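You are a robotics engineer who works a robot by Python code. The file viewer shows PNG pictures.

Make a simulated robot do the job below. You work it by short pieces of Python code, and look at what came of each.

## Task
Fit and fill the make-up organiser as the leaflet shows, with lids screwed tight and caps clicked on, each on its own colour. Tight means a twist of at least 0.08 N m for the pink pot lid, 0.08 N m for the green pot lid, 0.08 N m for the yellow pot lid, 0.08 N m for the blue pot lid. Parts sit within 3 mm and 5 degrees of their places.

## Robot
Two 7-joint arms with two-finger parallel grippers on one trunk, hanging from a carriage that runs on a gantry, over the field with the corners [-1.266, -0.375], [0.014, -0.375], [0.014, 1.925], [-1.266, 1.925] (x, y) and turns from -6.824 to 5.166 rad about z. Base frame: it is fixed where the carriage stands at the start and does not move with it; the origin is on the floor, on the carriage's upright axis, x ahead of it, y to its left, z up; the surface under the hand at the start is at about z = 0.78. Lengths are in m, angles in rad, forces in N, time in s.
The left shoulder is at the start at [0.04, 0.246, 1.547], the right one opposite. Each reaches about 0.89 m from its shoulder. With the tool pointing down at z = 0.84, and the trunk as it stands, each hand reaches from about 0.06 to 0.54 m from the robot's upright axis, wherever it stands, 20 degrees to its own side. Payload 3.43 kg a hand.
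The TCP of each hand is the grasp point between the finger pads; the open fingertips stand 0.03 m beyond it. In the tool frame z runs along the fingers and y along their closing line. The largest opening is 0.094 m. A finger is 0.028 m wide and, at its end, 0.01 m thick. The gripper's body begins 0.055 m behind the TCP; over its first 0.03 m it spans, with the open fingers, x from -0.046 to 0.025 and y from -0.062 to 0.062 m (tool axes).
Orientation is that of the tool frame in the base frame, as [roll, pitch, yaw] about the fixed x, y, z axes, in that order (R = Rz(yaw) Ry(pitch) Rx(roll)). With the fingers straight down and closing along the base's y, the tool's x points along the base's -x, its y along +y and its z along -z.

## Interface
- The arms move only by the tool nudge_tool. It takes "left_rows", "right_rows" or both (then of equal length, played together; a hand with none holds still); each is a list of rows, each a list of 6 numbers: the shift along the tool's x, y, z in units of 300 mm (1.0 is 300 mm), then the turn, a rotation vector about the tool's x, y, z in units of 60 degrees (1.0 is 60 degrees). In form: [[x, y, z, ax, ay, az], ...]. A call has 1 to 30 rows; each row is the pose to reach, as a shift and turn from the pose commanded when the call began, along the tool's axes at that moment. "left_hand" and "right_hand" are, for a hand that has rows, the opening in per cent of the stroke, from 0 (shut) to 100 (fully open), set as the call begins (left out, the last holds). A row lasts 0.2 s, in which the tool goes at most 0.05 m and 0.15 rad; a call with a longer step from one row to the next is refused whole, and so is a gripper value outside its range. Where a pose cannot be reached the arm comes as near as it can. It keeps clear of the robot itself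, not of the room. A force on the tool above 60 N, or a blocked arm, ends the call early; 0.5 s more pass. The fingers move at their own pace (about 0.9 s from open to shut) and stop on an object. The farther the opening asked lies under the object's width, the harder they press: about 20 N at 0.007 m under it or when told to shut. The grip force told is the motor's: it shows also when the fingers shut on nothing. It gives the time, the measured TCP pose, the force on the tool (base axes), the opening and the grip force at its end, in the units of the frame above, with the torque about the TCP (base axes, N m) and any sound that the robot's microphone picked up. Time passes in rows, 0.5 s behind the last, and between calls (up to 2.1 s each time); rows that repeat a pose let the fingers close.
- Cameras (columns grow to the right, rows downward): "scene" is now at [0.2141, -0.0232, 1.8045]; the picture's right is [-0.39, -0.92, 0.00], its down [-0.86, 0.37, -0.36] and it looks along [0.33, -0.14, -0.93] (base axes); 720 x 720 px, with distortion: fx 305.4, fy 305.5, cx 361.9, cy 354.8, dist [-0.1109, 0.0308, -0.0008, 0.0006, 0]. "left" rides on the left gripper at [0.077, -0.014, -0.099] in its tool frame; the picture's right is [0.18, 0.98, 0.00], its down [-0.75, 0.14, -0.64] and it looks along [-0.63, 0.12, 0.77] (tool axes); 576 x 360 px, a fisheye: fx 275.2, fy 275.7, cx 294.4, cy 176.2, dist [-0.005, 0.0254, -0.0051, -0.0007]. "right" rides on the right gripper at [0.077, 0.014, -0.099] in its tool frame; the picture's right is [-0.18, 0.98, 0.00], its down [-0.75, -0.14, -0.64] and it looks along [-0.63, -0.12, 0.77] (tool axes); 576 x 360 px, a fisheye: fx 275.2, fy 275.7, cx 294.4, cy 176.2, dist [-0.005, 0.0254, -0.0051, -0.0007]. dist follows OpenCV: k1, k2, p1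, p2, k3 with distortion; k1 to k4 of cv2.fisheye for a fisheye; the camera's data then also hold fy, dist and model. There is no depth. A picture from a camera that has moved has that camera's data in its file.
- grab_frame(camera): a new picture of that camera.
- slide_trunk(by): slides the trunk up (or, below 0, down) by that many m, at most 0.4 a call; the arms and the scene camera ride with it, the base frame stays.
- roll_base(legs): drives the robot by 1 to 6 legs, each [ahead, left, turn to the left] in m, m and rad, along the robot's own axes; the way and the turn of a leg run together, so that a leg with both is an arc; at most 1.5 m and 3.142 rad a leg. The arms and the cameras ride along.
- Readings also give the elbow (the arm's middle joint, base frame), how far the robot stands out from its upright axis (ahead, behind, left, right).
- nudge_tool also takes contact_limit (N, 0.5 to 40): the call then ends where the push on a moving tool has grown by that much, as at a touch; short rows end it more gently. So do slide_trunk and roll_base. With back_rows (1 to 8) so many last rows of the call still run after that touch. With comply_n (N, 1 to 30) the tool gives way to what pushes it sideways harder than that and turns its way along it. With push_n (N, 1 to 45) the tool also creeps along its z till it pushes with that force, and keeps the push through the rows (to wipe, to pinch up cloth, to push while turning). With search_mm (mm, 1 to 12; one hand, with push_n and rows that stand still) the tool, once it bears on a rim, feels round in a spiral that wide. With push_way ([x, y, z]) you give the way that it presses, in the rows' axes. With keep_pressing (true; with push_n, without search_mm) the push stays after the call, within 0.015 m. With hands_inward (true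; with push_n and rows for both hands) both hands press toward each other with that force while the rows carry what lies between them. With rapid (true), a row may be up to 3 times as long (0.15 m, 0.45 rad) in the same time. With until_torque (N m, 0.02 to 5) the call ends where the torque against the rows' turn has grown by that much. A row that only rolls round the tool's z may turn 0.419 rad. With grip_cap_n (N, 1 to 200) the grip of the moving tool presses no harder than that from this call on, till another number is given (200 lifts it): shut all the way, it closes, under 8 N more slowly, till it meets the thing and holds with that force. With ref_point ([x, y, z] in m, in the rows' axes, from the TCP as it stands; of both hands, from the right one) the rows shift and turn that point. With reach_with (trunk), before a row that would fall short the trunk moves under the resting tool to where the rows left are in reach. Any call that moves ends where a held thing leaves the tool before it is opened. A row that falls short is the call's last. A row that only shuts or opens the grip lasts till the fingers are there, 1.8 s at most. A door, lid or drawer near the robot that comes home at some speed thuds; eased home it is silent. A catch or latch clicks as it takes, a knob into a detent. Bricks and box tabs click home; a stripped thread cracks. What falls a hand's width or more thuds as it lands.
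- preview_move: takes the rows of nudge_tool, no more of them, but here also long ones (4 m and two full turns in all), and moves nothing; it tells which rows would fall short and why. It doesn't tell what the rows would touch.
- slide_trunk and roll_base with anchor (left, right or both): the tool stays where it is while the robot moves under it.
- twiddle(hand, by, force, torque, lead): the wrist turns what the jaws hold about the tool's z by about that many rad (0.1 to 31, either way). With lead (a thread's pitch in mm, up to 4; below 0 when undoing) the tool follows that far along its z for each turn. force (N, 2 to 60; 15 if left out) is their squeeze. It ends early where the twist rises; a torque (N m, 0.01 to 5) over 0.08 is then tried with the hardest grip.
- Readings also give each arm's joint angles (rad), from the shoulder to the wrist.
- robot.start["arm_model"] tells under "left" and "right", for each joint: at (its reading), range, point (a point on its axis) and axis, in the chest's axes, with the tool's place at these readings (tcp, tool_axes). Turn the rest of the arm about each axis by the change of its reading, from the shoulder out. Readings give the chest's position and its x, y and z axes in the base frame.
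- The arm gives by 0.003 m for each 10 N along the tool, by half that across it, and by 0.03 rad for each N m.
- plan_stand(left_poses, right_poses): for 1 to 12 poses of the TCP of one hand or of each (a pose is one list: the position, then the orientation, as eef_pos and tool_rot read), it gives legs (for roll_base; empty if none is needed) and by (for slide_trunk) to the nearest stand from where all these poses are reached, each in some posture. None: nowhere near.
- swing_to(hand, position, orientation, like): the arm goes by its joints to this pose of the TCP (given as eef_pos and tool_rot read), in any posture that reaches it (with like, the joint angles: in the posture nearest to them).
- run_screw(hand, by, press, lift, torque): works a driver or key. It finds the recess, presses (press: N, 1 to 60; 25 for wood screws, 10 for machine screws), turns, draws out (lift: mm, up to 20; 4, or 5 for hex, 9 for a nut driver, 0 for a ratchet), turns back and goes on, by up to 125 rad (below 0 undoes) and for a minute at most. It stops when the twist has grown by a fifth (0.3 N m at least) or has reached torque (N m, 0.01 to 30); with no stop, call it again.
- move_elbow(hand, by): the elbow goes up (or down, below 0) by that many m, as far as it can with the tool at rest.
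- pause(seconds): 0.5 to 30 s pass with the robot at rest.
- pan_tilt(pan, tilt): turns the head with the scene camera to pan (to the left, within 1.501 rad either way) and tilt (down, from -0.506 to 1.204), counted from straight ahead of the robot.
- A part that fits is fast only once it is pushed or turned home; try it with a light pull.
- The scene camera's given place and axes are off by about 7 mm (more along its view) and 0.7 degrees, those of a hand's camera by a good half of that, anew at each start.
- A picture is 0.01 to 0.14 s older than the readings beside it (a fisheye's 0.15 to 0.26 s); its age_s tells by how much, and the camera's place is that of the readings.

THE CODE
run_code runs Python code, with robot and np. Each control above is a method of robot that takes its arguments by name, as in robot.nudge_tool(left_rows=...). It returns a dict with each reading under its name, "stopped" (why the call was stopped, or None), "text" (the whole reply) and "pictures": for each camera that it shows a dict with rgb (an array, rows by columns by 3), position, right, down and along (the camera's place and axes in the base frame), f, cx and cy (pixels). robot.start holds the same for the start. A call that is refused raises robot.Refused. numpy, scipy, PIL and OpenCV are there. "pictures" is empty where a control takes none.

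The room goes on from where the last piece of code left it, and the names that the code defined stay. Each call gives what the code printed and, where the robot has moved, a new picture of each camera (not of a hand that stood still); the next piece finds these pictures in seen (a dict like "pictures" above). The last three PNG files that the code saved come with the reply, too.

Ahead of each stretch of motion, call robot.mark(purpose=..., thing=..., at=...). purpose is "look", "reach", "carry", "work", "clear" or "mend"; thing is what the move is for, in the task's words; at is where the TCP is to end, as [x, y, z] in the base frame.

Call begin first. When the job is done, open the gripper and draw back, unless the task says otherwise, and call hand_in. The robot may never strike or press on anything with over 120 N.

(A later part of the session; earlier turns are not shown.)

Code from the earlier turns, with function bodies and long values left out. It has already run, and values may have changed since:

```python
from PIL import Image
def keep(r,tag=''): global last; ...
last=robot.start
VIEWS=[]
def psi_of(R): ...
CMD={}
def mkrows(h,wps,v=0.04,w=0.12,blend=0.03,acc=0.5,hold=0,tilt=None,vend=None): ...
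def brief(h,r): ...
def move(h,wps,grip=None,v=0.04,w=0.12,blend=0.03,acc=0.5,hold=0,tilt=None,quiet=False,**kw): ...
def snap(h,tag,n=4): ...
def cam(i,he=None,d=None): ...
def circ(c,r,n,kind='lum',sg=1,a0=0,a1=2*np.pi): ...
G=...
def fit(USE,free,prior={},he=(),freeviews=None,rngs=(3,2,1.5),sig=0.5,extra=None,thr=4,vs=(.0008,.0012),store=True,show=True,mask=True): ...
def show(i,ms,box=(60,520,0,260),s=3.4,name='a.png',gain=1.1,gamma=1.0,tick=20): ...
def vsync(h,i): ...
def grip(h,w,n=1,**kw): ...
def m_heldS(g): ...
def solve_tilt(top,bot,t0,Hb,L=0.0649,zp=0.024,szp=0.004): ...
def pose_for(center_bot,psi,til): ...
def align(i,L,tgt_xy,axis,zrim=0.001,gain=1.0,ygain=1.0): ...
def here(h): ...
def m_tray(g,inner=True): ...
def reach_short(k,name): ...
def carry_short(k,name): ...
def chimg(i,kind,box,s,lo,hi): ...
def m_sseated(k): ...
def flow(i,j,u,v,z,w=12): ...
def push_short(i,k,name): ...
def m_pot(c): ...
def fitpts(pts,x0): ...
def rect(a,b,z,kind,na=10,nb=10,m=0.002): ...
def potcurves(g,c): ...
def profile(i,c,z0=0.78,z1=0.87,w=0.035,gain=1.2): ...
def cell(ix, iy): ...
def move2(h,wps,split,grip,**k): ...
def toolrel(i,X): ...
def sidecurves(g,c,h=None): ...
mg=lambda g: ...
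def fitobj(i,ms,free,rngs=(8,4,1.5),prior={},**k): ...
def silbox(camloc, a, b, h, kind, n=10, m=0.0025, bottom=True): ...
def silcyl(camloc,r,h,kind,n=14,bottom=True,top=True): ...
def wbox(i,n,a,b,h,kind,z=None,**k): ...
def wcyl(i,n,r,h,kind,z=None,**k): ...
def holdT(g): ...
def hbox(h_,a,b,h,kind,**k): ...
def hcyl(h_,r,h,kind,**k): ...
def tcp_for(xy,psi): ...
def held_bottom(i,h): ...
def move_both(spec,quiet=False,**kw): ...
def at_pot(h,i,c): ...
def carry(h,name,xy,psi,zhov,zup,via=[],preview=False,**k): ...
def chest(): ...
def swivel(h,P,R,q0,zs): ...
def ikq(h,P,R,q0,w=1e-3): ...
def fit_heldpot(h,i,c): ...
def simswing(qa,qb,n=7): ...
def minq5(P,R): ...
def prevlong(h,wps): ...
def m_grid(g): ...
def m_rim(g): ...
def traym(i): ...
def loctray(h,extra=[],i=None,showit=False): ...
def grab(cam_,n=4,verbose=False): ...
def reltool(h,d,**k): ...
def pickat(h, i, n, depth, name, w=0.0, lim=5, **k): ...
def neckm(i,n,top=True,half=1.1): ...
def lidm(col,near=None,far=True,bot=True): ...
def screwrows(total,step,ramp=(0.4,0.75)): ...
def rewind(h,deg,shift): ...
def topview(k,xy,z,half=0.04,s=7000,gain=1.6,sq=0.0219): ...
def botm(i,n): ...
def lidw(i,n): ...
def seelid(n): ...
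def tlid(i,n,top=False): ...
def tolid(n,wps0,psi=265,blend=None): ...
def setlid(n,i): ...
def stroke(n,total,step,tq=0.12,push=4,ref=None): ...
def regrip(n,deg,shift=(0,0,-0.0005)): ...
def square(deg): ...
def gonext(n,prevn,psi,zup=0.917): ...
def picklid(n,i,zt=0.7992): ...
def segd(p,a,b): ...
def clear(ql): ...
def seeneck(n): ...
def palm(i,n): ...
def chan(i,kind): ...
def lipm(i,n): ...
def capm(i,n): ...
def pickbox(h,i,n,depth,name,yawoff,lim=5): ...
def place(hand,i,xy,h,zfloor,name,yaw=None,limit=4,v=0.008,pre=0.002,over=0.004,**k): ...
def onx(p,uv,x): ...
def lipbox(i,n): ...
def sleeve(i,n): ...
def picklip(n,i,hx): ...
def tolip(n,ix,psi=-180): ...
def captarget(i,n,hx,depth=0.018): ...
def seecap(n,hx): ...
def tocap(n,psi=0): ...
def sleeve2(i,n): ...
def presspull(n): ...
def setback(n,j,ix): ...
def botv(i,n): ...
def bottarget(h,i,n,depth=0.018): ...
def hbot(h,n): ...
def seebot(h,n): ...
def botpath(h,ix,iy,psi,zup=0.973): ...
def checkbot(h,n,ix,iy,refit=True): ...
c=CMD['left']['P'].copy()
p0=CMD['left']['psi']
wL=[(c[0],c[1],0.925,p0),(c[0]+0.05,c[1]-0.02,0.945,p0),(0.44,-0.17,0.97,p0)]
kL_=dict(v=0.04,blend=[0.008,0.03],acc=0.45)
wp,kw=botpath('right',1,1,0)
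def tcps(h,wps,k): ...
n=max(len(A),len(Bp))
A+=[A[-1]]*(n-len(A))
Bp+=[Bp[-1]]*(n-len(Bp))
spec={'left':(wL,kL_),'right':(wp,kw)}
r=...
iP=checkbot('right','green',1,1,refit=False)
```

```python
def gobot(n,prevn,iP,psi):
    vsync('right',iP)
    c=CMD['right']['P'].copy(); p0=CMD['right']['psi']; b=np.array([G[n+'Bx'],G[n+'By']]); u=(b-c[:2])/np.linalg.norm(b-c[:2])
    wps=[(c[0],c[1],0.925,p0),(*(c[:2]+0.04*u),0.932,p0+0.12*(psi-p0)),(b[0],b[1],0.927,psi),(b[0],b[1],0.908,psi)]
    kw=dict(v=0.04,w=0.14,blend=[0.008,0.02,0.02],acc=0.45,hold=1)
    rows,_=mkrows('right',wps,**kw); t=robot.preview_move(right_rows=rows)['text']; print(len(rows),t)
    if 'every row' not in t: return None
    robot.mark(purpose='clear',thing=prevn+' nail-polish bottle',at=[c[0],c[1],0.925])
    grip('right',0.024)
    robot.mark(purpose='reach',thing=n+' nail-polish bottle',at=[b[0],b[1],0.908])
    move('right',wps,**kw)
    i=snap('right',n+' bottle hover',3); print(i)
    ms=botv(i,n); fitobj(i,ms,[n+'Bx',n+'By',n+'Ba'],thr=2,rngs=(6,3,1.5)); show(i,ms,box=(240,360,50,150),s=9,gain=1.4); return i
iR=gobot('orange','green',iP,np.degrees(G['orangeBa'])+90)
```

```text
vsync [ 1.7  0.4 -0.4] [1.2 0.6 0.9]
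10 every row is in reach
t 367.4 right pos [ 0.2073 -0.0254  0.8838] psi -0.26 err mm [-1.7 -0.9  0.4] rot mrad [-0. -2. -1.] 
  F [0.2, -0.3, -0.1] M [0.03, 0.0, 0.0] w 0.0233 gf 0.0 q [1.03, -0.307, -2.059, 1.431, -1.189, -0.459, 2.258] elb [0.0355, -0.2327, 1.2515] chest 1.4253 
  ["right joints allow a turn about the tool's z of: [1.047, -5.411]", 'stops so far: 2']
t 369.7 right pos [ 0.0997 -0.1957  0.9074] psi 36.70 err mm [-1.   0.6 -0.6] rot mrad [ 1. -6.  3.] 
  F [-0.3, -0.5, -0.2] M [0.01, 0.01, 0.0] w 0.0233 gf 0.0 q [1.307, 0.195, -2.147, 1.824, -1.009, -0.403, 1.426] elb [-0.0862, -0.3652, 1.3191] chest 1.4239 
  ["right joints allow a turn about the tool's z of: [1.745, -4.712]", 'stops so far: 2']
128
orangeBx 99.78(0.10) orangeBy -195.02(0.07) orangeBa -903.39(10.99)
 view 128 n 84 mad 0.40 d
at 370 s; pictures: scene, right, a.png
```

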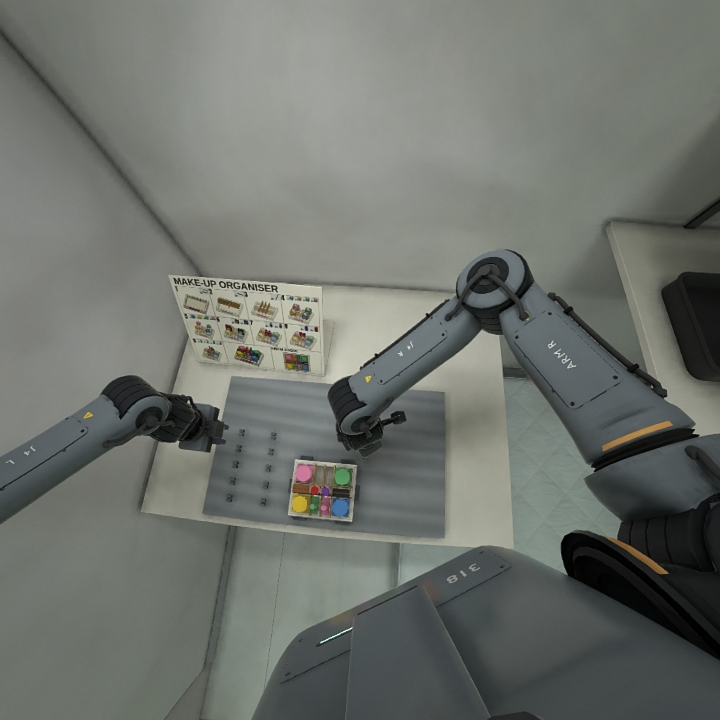

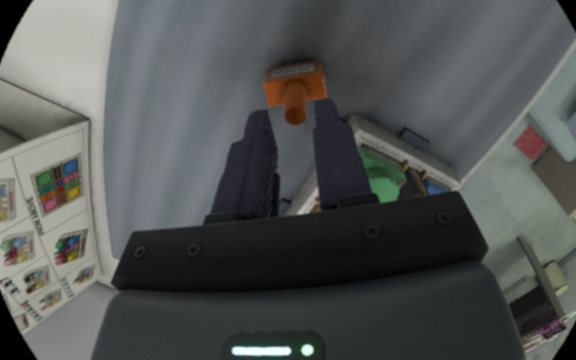

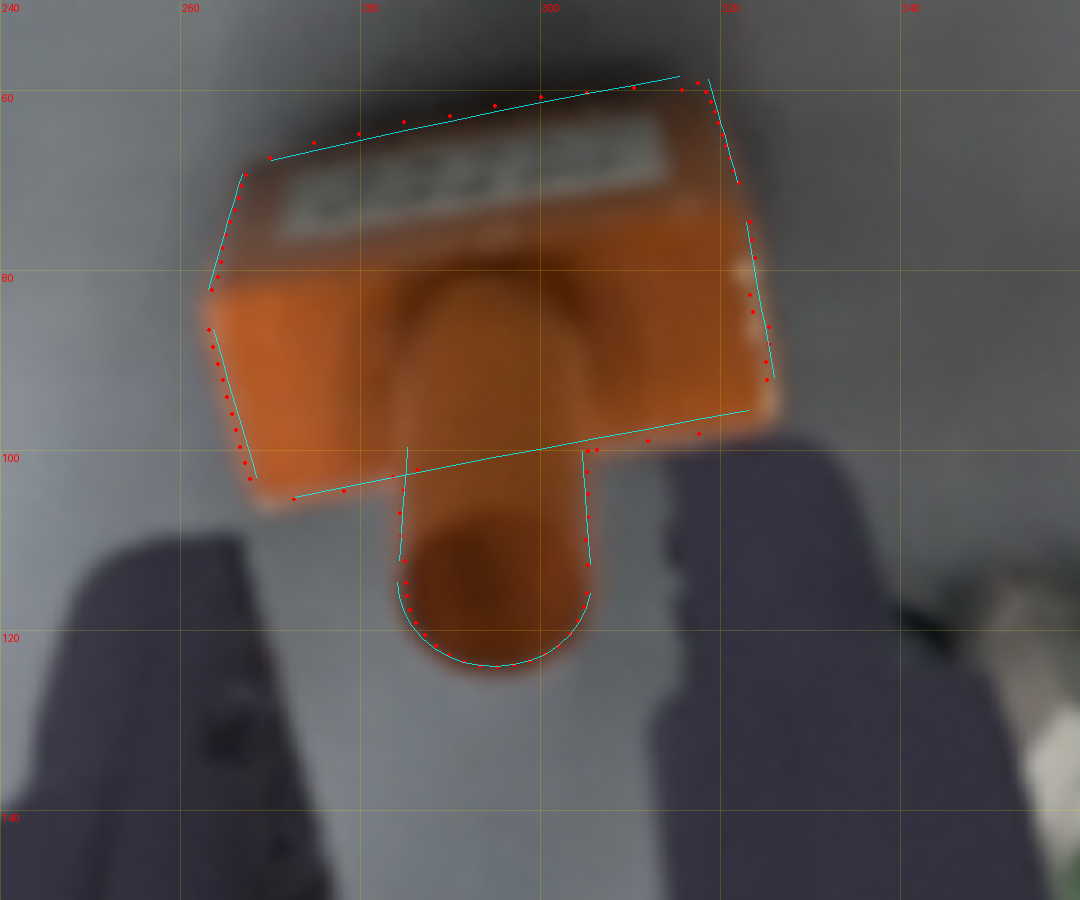

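```python
def takebot(n,i,ix,iy,psi,zup=0.973):
    wR=bottarget('right',i,n)
    robot.mark(purpose='reach',thing=n+' nail-polish bottle',at=list(wR[-1][:3]))
    r=move('right',wR,v=0.015,acc=0.5,blend=0.003,contact_limit=4)
    if r['stopped']: return None
    grip('right',0.0)
    seebot('right',n); Image.open('a.png').save('b.png')
    if abs(last['right_grip_width']-0.0125)>0.001 or abs(G['hx'])>0.003: return None
    wp,kw=botpath('right',ix,iy,psi,zup)
    rows,_=mkrows('right',wp,**kw); t=robot.preview_move(right_rows=rows)['text']; print(len(rows),t)
    if 'every row' not in t: return None
    robot.mark(purpose='carry',thing=n+' nail-polish bottle',at=list(wp[-1][:3]))
    move('right',wp,**kw)
    return checkbot('right',n,ix,iy)
G['orangeBa']=np.radians(-53.0)
i=takebot('orange',iR,1,-1,0,zup=0.962)
```

```text
correct [ -0.1  -0.1 -31.9] yaw 0.30
t 371.4 right pos [ 0.0983 -0.1959  0.876 ] psi 36.59 err mm [-2.3  0.5 -0.1] rot mrad [ 1. -7. -5.] 
  F [-0.8, 0.3, 0.0] M [0.0, -0.01, -0.01] w 0.0233 gf 0.1 q [1.246, 0.182, -2.176, 1.738, -0.951, -0.422, 1.358] elb [-0.0822, -0.3599, 1.2993] chest 1.4239 
  ["right joints allow a turn about the tool's z of: [1.92, -4.538]", 'stops so far: 2']
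t 372.2 right pos [ 0.0987 -0.1964  0.8758] psi 37.05 err mm [-1.9 -0.  -0.3] rot mrad [ 0. -5.  3.] 
  F [-0.5, -0.5, 0.8] M [-0.04, 0.04, 0.0] w 0.0129 gf 20.2 q [1.258, 0.171, -2.194, 1.738, -0.939, -0.412, 1.36] elb [-0.0785, -0.3579, 1.3039] chest 1.4236 
  ["right joints allow a turn about the tool's z of: [1.92, -4.538]", 'stops so far: 2']
129
hx -0.92(0.22) hy 0.19(0.08) hz 52.78(0.58) ha 41.40(13.16)
 view 129 n 39 mad 0.17 d 
12 every row is in reach
t 374.7 right pos [ 0.2035 -0.1006  0.9268] psi 0.03 err mm [-2.5  1.  -0.2] rot mrad [ 1. -4.  1.] 
  F [0.5, -0.5, -0.1] M [0.02, -0.03, -0.01] w 0.0129 gf 19.8 q [1.21, -0.166, -2.004, 1.588, -1.204, -0.365, 2.239] elb [0.0188, -0.2908, 1.2956] chest 1.4241 
  ["right joints allow a turn about the tool's z of: [0.873, -5.411]", 'stops so far: 2']
 tray -> 130 inliers 60/76 d [-1.6 -1.2  5.6  0.1  0.2  1. ] P [ 0.2022 -0.1013  0.9327] psi 0.21 z [3.2 0. ] vs cmd [-3.8  0.3  5.7]
hx -1.04(0.13) hy 0.11(0.10) ha 5.35(10.90)
 view 130 n 44 mad 0.33 d 
bottom [ 0.2034 -0.1011  0.8451] off [-3.5  0.3] yaw 2.6
at 375 s; pictures: scene, right, b.png, a.png
```

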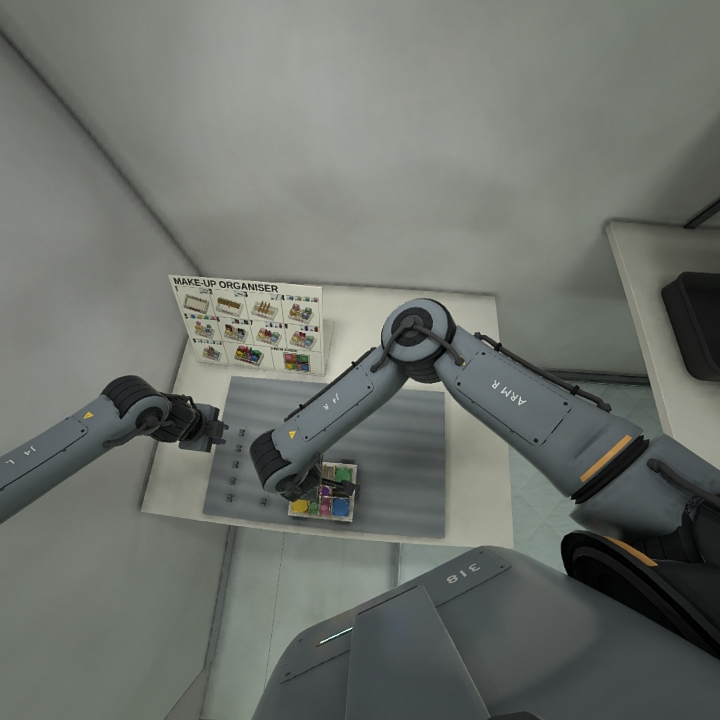

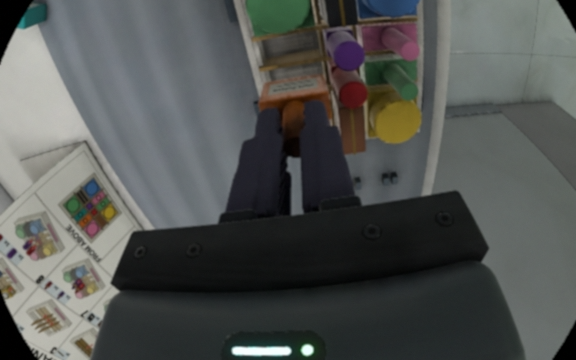

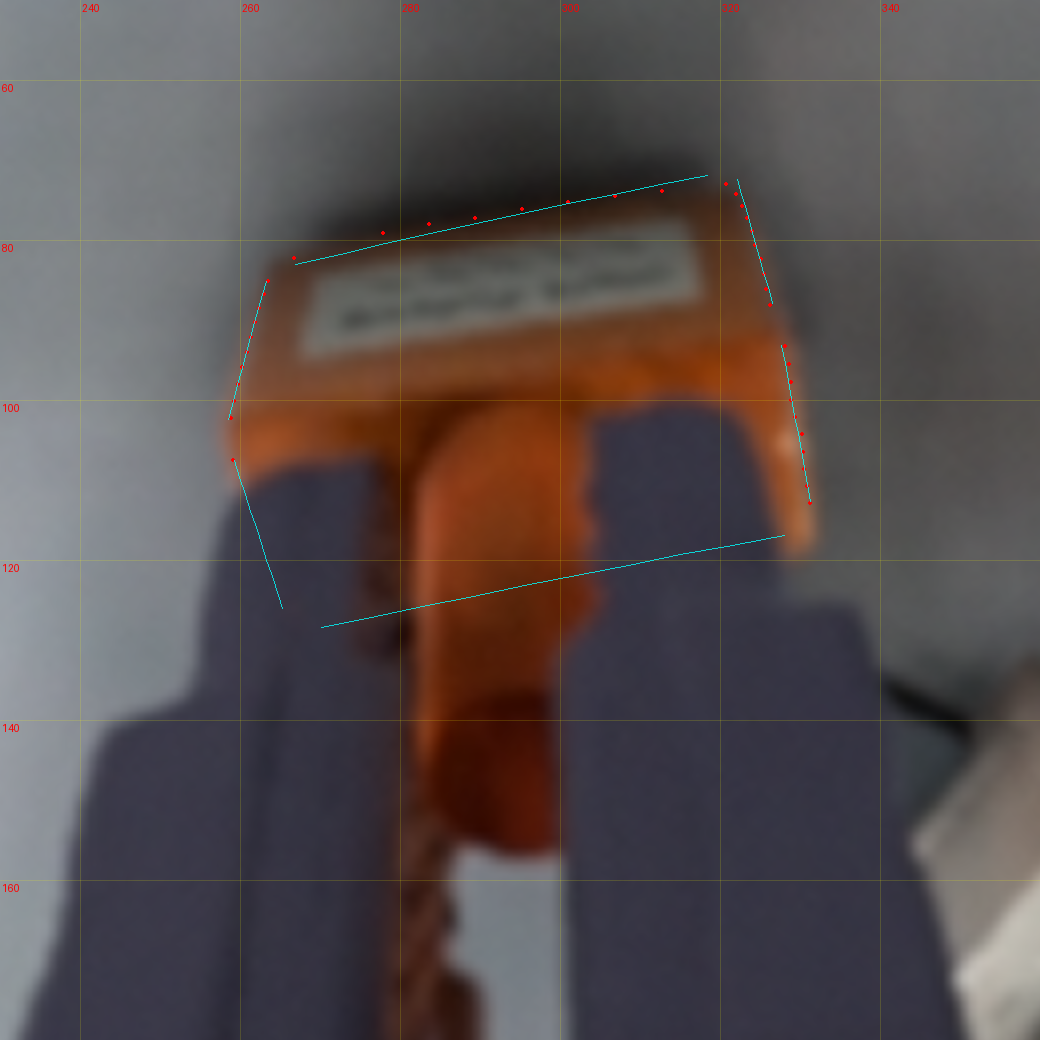

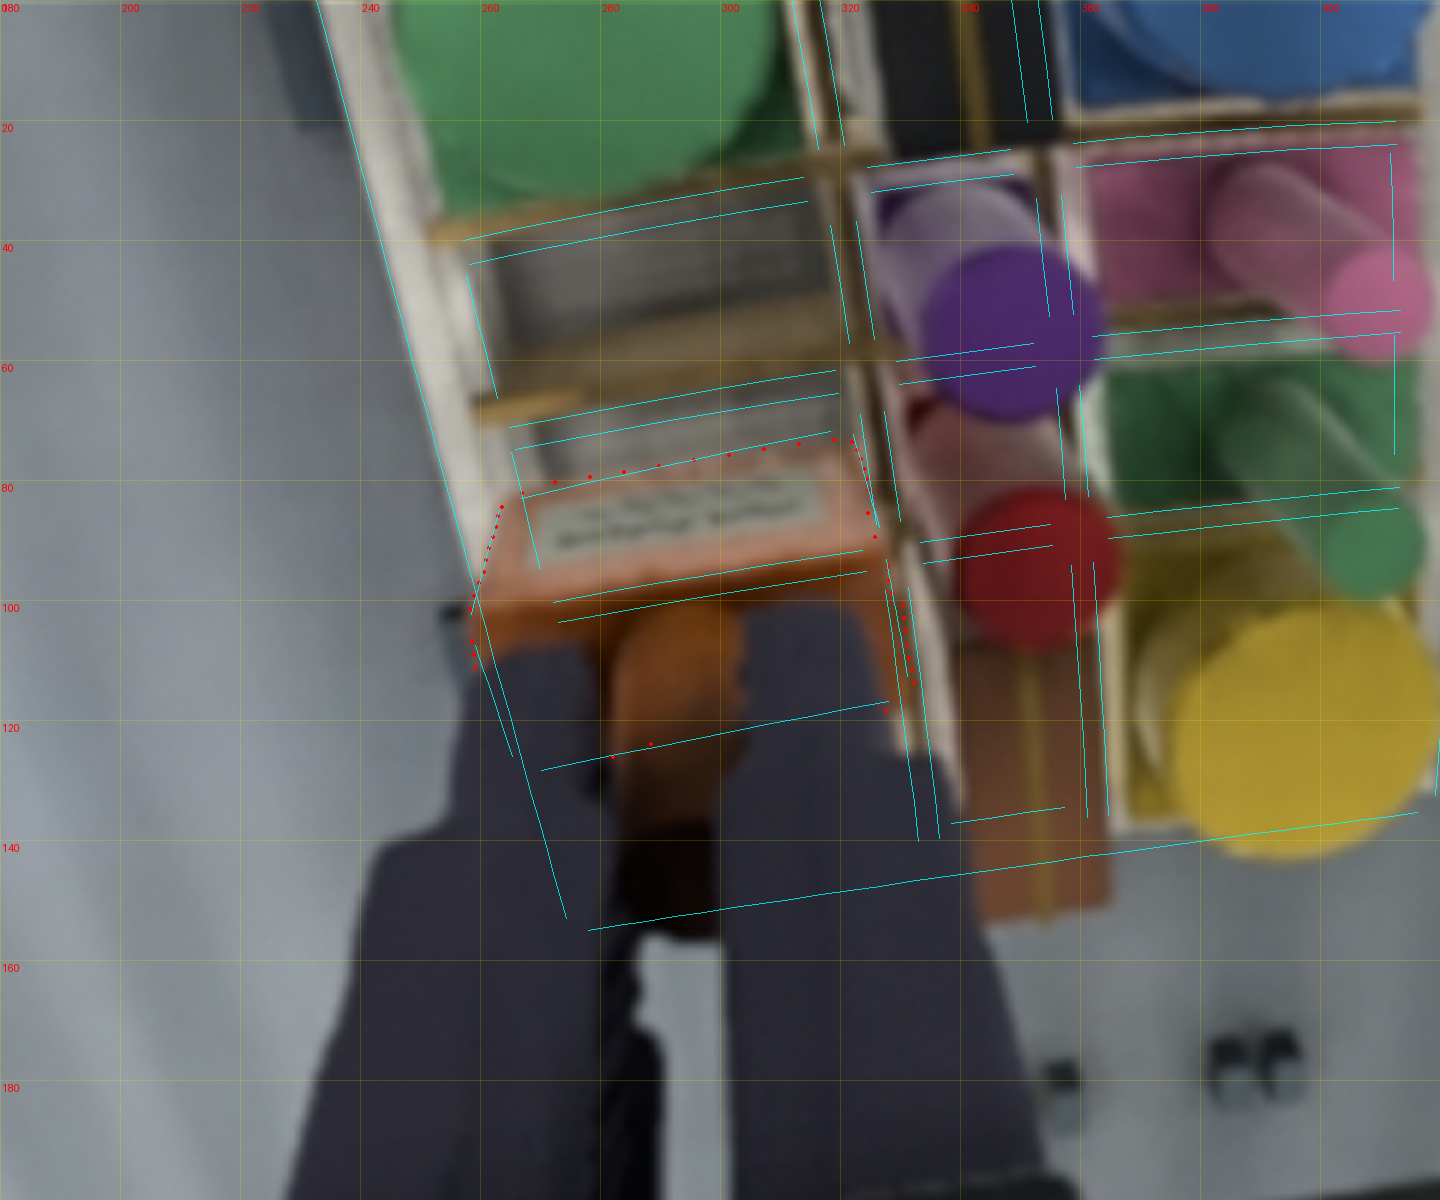

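```python
for n,(ix,iy) in dict(pink=(2,-1),green=(-2,-1),yellow=(2,1),blue=(-2,1)).items(): G[n+'Tx'],G[n+'Ty']=cell(ix,iy)
for n,ix in (('red',1),('purple',-1)): G[n+'Ux'],G[n+'Uy']=cell(ix,0)
G.update(Tz=0.8485,Uz=0.867,Tr=0.0202,Ur=0.0095)
def arc(i,key,zk,rk,col,half=1.2,n=14):
    d=cam(i)['position'][:2]-[G[key+'x'],G[key+'y']]; a0=np.arctan2(d[1],d[0])+np.pi
    return lambda g:[circ([g[key+'x'],g[key+'y'],g[zk]],g[rk],n,'n:'+col,a0=a0-half,a1=a0+half*1.1)]
def marks(i,lids=('pink','green','yellow','blue'),caps=('red','purple')):
    return [arc(i,n+'T','Tz','Tr',n,1.4) for n in lids]+[arc(i,n+'U','Uz','Ur',n,1.6) for n in caps]
U={88:marks(88,caps=()),92:marks(92,caps=()),93:marks(93,caps=()),96:marks(96,caps=()),100:marks(100,caps=()),105:marks(105,caps=()),114:marks(114,caps=()),123:marks(123),124:marks(124),126:marks(126),127:marks(127)}
fr=[n+'T'+k for n in ('pink','green','yellow','blue') for k in 'xy']+[n+'U'+k for n in ('red','purple') for k in 'xy']+['Tz','Uz','Tr','Ur']
fit(U,fr,freeviews=[],rngs=(4,2,1.5),thr=2)
for n,(ix,iy) in dict(pinkT=(2,-1),greenT=(-2,-1),yellowT=(2,1),blueT=(-2,1),redU=(1,0),purpleU=(-1,0)).items(): print(n,np.round((np.array([G[n+'x'],G[n+'y']])-cell(ix,iy))*1e3,1))
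def reloc(h,i,lids=('pink','green','yellow','blue'),caps=('red','purple'),d0=(0.0008,-0.0005,0)):
    VIEWS[i]['d']=np.r_[d0,0,0,0]
    fit({i:marks(i,lids,caps)},[],rngs=(4,2),vs=(.002,.0015),thr=2,show=False)
    fit({i:marks(i,lids,caps)+traym(i)},[],rngs=(1.5,1.5),vs=(.002,.0018),thr=2)
    p=cam(i); print('P',np.round(p['P'],4),'psi %.2f'%psi_of(p['R']),'vs cmd',np.round((p['P']-CMD[h]['P'])*1e3,1))
reloc('right',130,lids=('green','yellow','blue'))
G['ha']=0.0
show(130,marks(130)+traym(130)+hbot('right','orange'),box=(200,440,0,200),s=6,gain=1.3)
print(held_bottom(130,G['bh'])[0],cell(1,-1))
```

```text
pinkTx 244.58(0.09) pinkTy -100.96(0.08) greenTx 143.10(0.09) greenTy -100.94(0.09) yellowTx 243.74(0.08) yellowTy -25.42(0.07) blueTx 141.89(0.09) blueTy -26.30(0.08) redUx 207.82(0.10) redUy -62.71(0.12) purpleUx 181.02(0.10) purpleUy -63.00(0.12) Tz 850.18(0.13) Uz 867.94(0.21) Tr 20.07(0.07) Ur 9.84(0.12)
 view 88 n 49 mad 0.54 d 
 view 92 n 40 mad 0.67 d 
 view 93 n 53 mad 0.53 d 
 view 96 n 33 mad 0.39 d 
 view 100 n 29 mad 0.27 d 
 view 105 n 25 mad 0.39 d 
 view 114 n 33 mad 0.33 d 
 view 123 n 59 mad 0.30 d 
 view 124 n 61 mad 0.28 d 
 view 126 n 63 mad 0.25 d 
 view 127 n 65 mad 0.36 d 
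pinkT [-0.6  0.4]
greenT [0.5 0.5]
yellowT [-1.4 -0.5]
blueT [-0.6 -1.3]
redU [0.9 0.4]
purpleU [0.2 0.2]

 view 130 n 147 mad 0.32 d [ 2.  -0.9  5.8 -1.7  0.9  1.1]
P [ 0.2058 -0.1009  0.933 ] psi 0.22 vs cmd [-0.2  0.6  6. ]
[ 0.20697534 -0.10091008  0.8453272 ] [ 0.20695433 -0.10136274]
at 375 s; pictures: a.png
```

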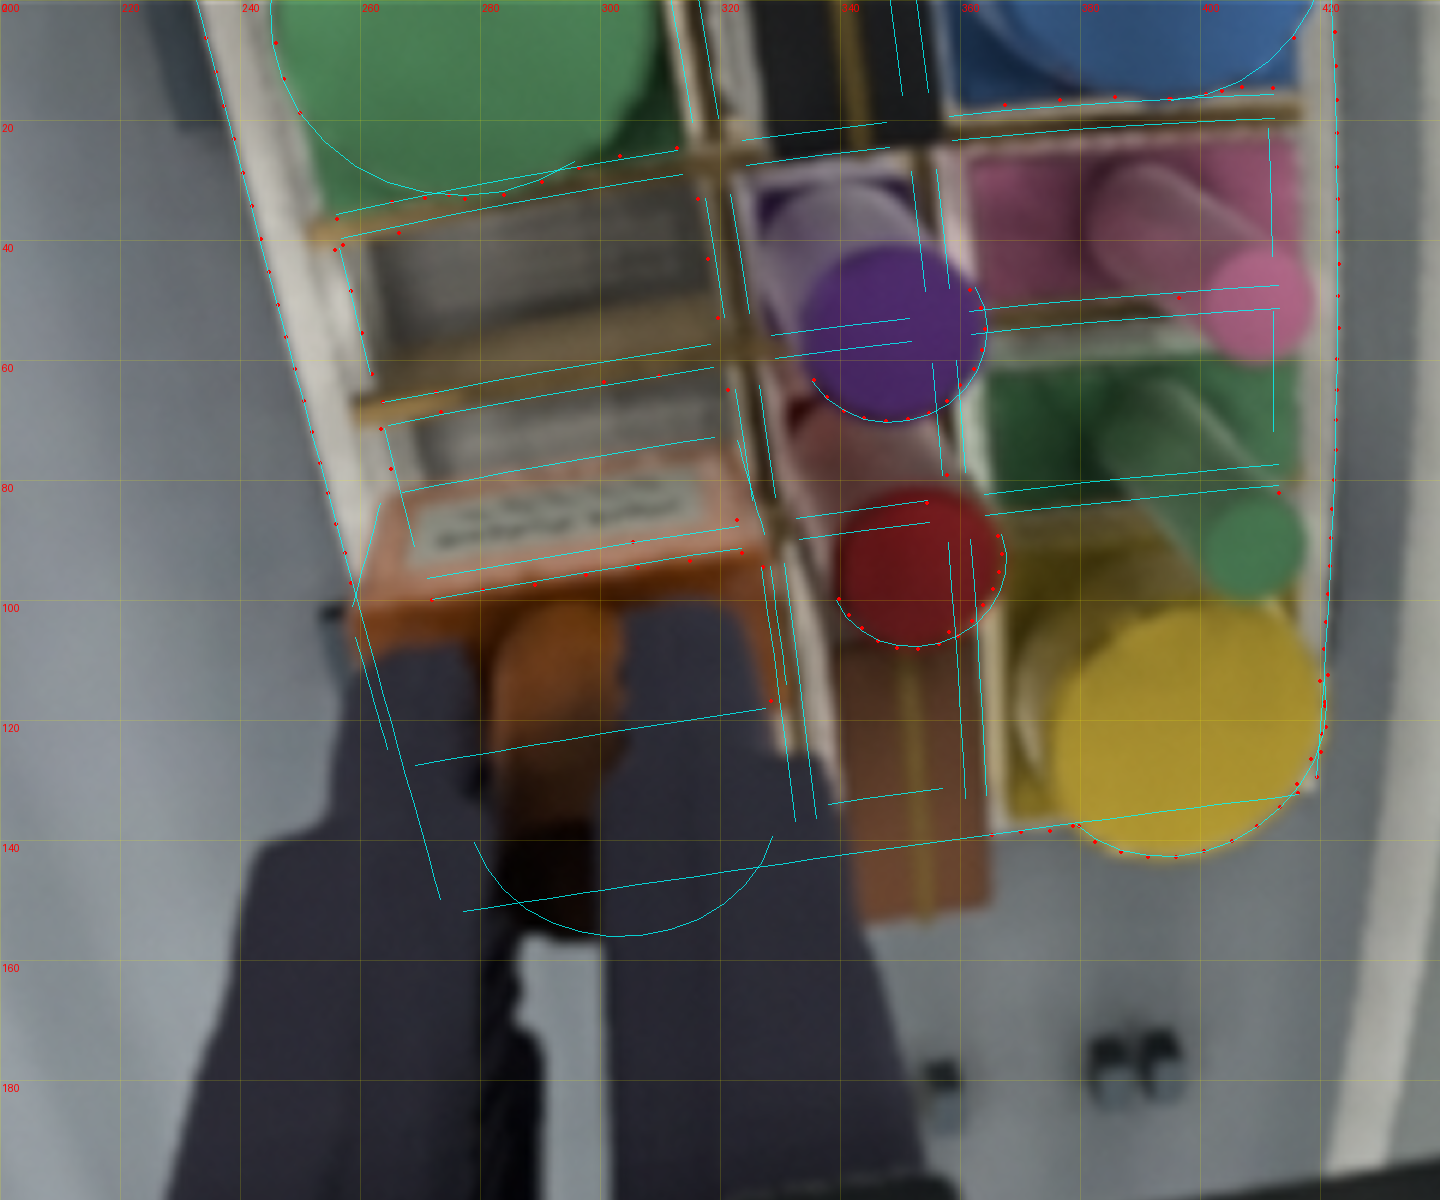

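```python
r=place('right',130,cell(1,-1)+[0.0002,0.0],G['bh'],G['fz']+0.004,'orange nail-polish bottle',yaw=0,limit=2.5,v=0.007,pre=0.005,over=0.004)
def checkbot2(n,ix,iy,lids):
    i=loctray('right'); reloc('right',i,lids=lids)
    show(i,marks(i,lids)+traym(i)+hbot('right',n),box=(200,440,0,200),s=6,gain=1.3)
    B,Rw=held_bottom(i,G['bh']); print('bottom',np.round(B,4),'off',np.round((B[:2]-cell(ix,iy))*1e3,1),'yaw %.1f'%np.degrees(np.arctan2(Rw[1,0],Rw[0,0]))); return i
iP=checkbot2('orange',1,-1,('green','yellow','blue'))
```

```text
bottom [ 0.207  -0.1009  0.8453] correct [  0.2  -0.5 -46.3] yaw -0.15 up axis [  -3.    2. 1000.]
t 377.6 right pos [ 0.2038 -0.1024  0.8834] psi 0.15 err mm [-2.4 -0.4  6.7] rot mrad [ 1. -6.  5.] 
  F [0.2, -1.3, -0.3] M [0.05, 0.02, 0.01] w 0.0129 gf 19.9 q [1.14, -0.183, -2.075, 1.466, -1.105, -0.382, 2.143] elb [0.0175, -0.2803, 1.2745] chest 1.427 
  ["right joints allow a turn about the tool's z of: [1.222, -5.411]", 'stops so far: 2', "stopped in row 10 (right hand): the force on the tool changed by as much as was asked; the commanded pose now lies on the row's line, as far along as the tool got"]
 tray -> 131 inliers 51/65 d [-2.4 -1.   0.2 -0.2  0.1  0.8] P [ 0.2023 -0.1023  0.8839] psi 0.25 z [4.9 0.4] vs cmd [-1.5  0.1  0.5]

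 view 131 n 116 mad 0.24 d [ 0.6 -0.7  0.9 -2.3  0.2  0.3]
P [ 0.2053 -0.102   0.8846] psi 0.21 vs cmd [1.5 0.4 1.2]
bottom [ 0.2066 -0.1019  0.7969] off [-0.3 -0.6] yaw 0.2
at 378 s; pictures: scene, right, a.png
```

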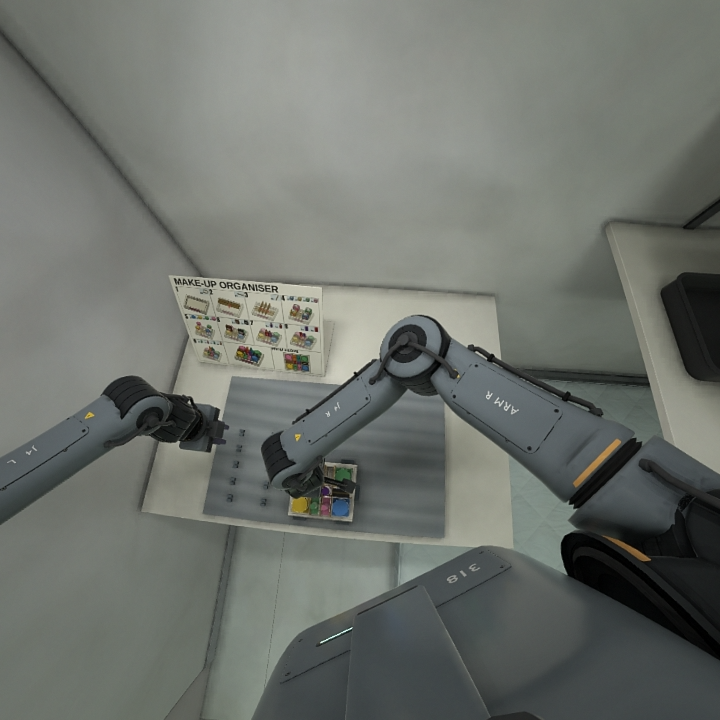

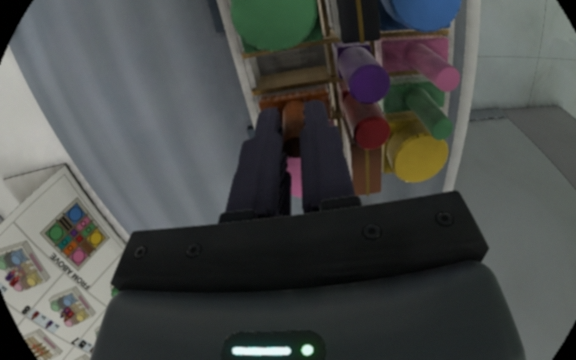

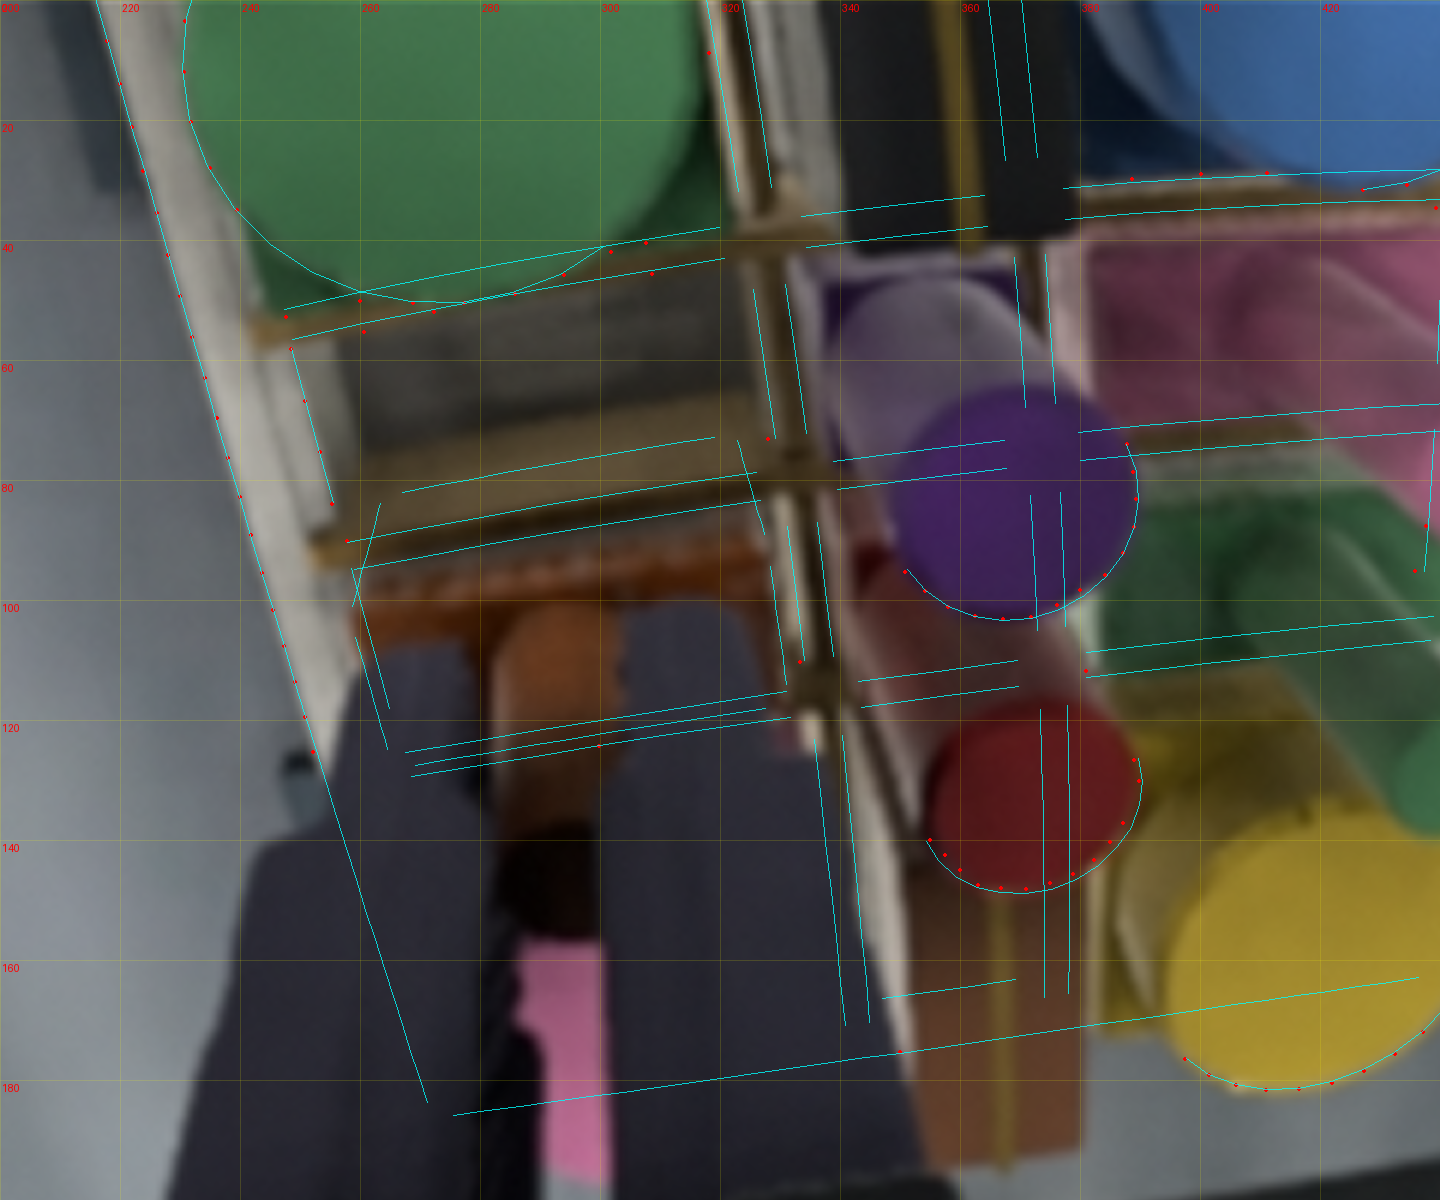

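```python
iR=gobot('teal','orange',iP,np.degrees(G['tealBa'])-90)
```

```text
vsync [1.5 0.4 1.2] [-2.4  1.2  1.1]
13 every row is in reach
t 378.3 right pos [ 0.2037 -0.1026  0.8833] psi 0.15 err mm [-1.6 -0.6 -1.3] rot mrad [ 0. -1. -1.] 
  F [-0.3, -0.1, 0.7] M [0.02, -0.01, -0.04] w 0.0235 gf 0.1 q [1.14, -0.183, -2.077, 1.466, -1.105, -0.382, 2.143] elb [0.0175, -0.2803, 1.2745] chest 1.4271 
  ["right joints allow a turn about the tool's z of: [1.222, -5.411]", 'stops so far: 2']
t 381.0 right pos [ 0.0509 -0.3595  0.9066] psi -35.10 err mm [-2.8  0.3 -1.4] rot mrad [ 8.  2. -4.] 
  F [0.2, -0.6, 0.3] M [-0.02, 0.02, 0.04] w 0.0235 gf 0.0 q [1.288, 0.517, -1.998, 1.611, -1.011, -0.26, 2.162] elb [-0.1912, -0.3875, 1.3293] chest 1.4239 
  ["right joints allow a turn about the tool's z of: [1.047, -5.411]", 'stops so far: 2']
132
tealBx 53.89(0.36) tealBy -359.50(0.35) tealBa 939.33(33.92)
 view 132 n 37 mad 0.36 d
at 381 s; pictures: scene, right, a.png
```

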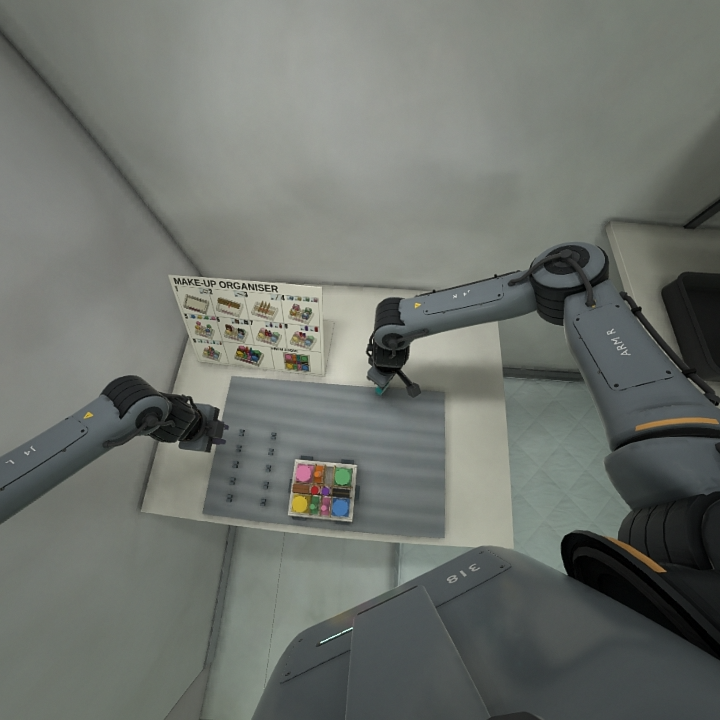

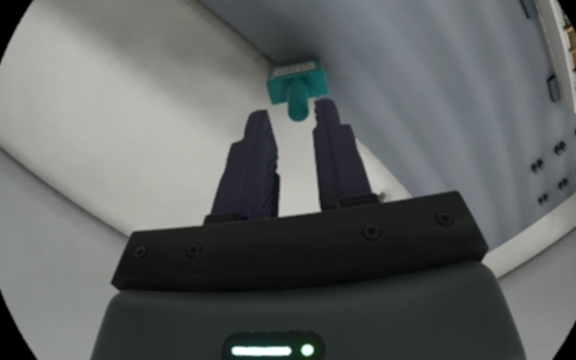

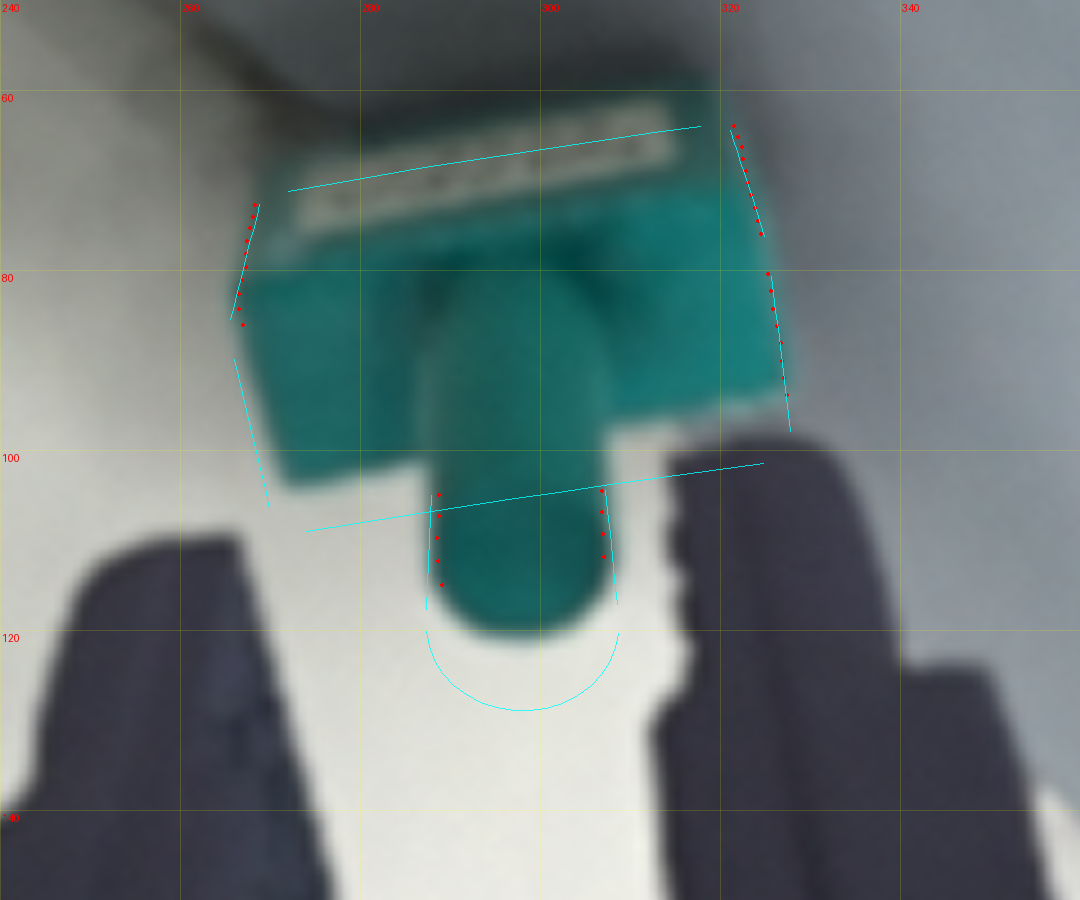

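```python
iR=snap('right','teal bottle hover',3); print(iR,cam(iR)['P'],cam(132)['P'],VIEWS[iR]['p'].get('age_s'))
G.update(tealBx=0.0537,tealBy=-0.3598,tealBa=0.9624)
ms=botv(iR,'teal'); fitobj(iR,ms,['tealBx','tealBy','tealBa'],thr=2,rngs=(10,6,3,1.5)); show(iR,ms,box=(240,360,50,150),s=9,gain=1.4)
```

```text
133 [ 0.05096896 -0.35937314  0.90656309] [ 0.05096896 -0.35937314  0.90656309] 0.226
tealBx 53.35(0.38) tealBy -359.26(0.35) tealBa 938.73(32.20)
 view 133 n 38 mad 0.28 d
at 381 s; pictures: a.png
```

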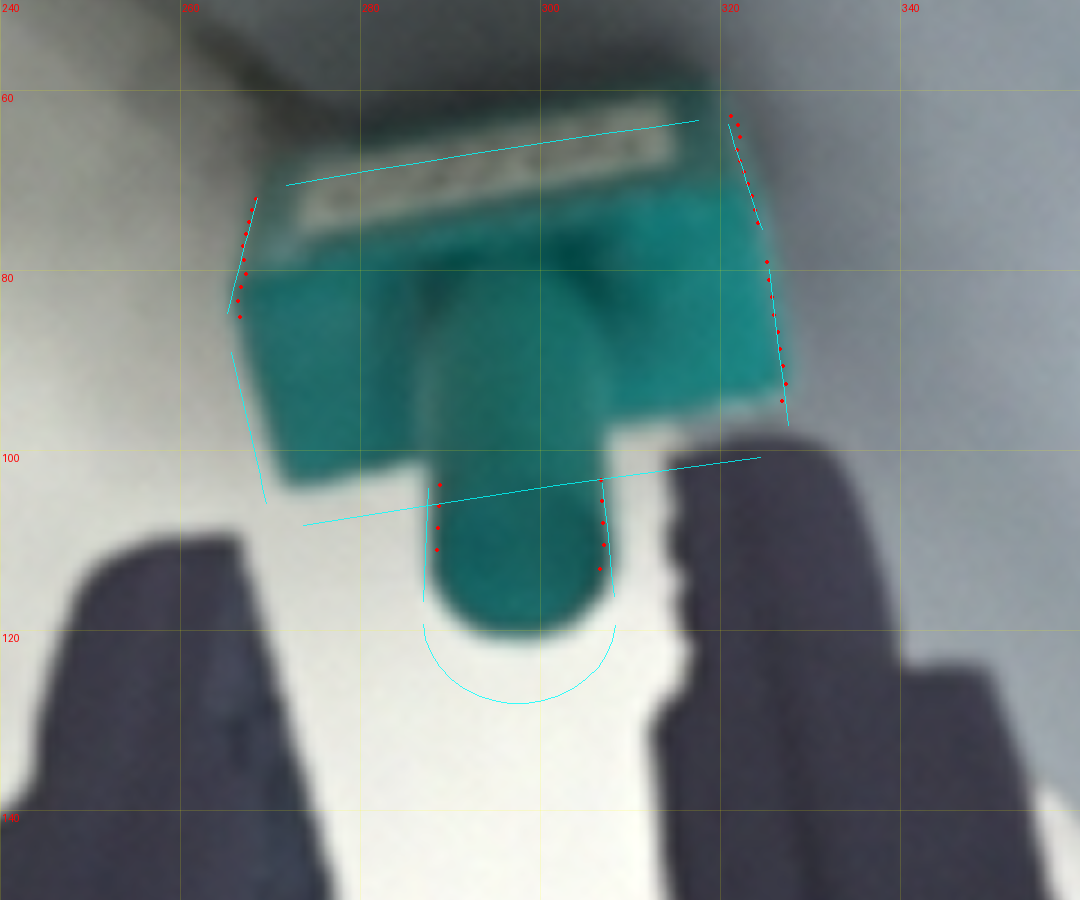

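```python
import inspect
i=snap('right','teal hover again',4); print(i, cam(i)['P'], last['right_eef_pos'], VIEWS[i]['p'].get('age_s'))
print(VIEWS[133].get('d'))
ms=botv(i,'teal')
show(i,ms,box=(220,380,40,220),s=6,gain=1.5)
Image.fromarray(np.asarray(VIEWS[i]['p']['rgb']).astype(np.uint8)).resize((1152,720)).save('b.png')
```

```text
134 [ 0.05096896 -0.35937314  0.90656309] [0.0509, -0.3595, 0.9066] 0.226
None
at 381 s; pictures: a.png, b.png
```

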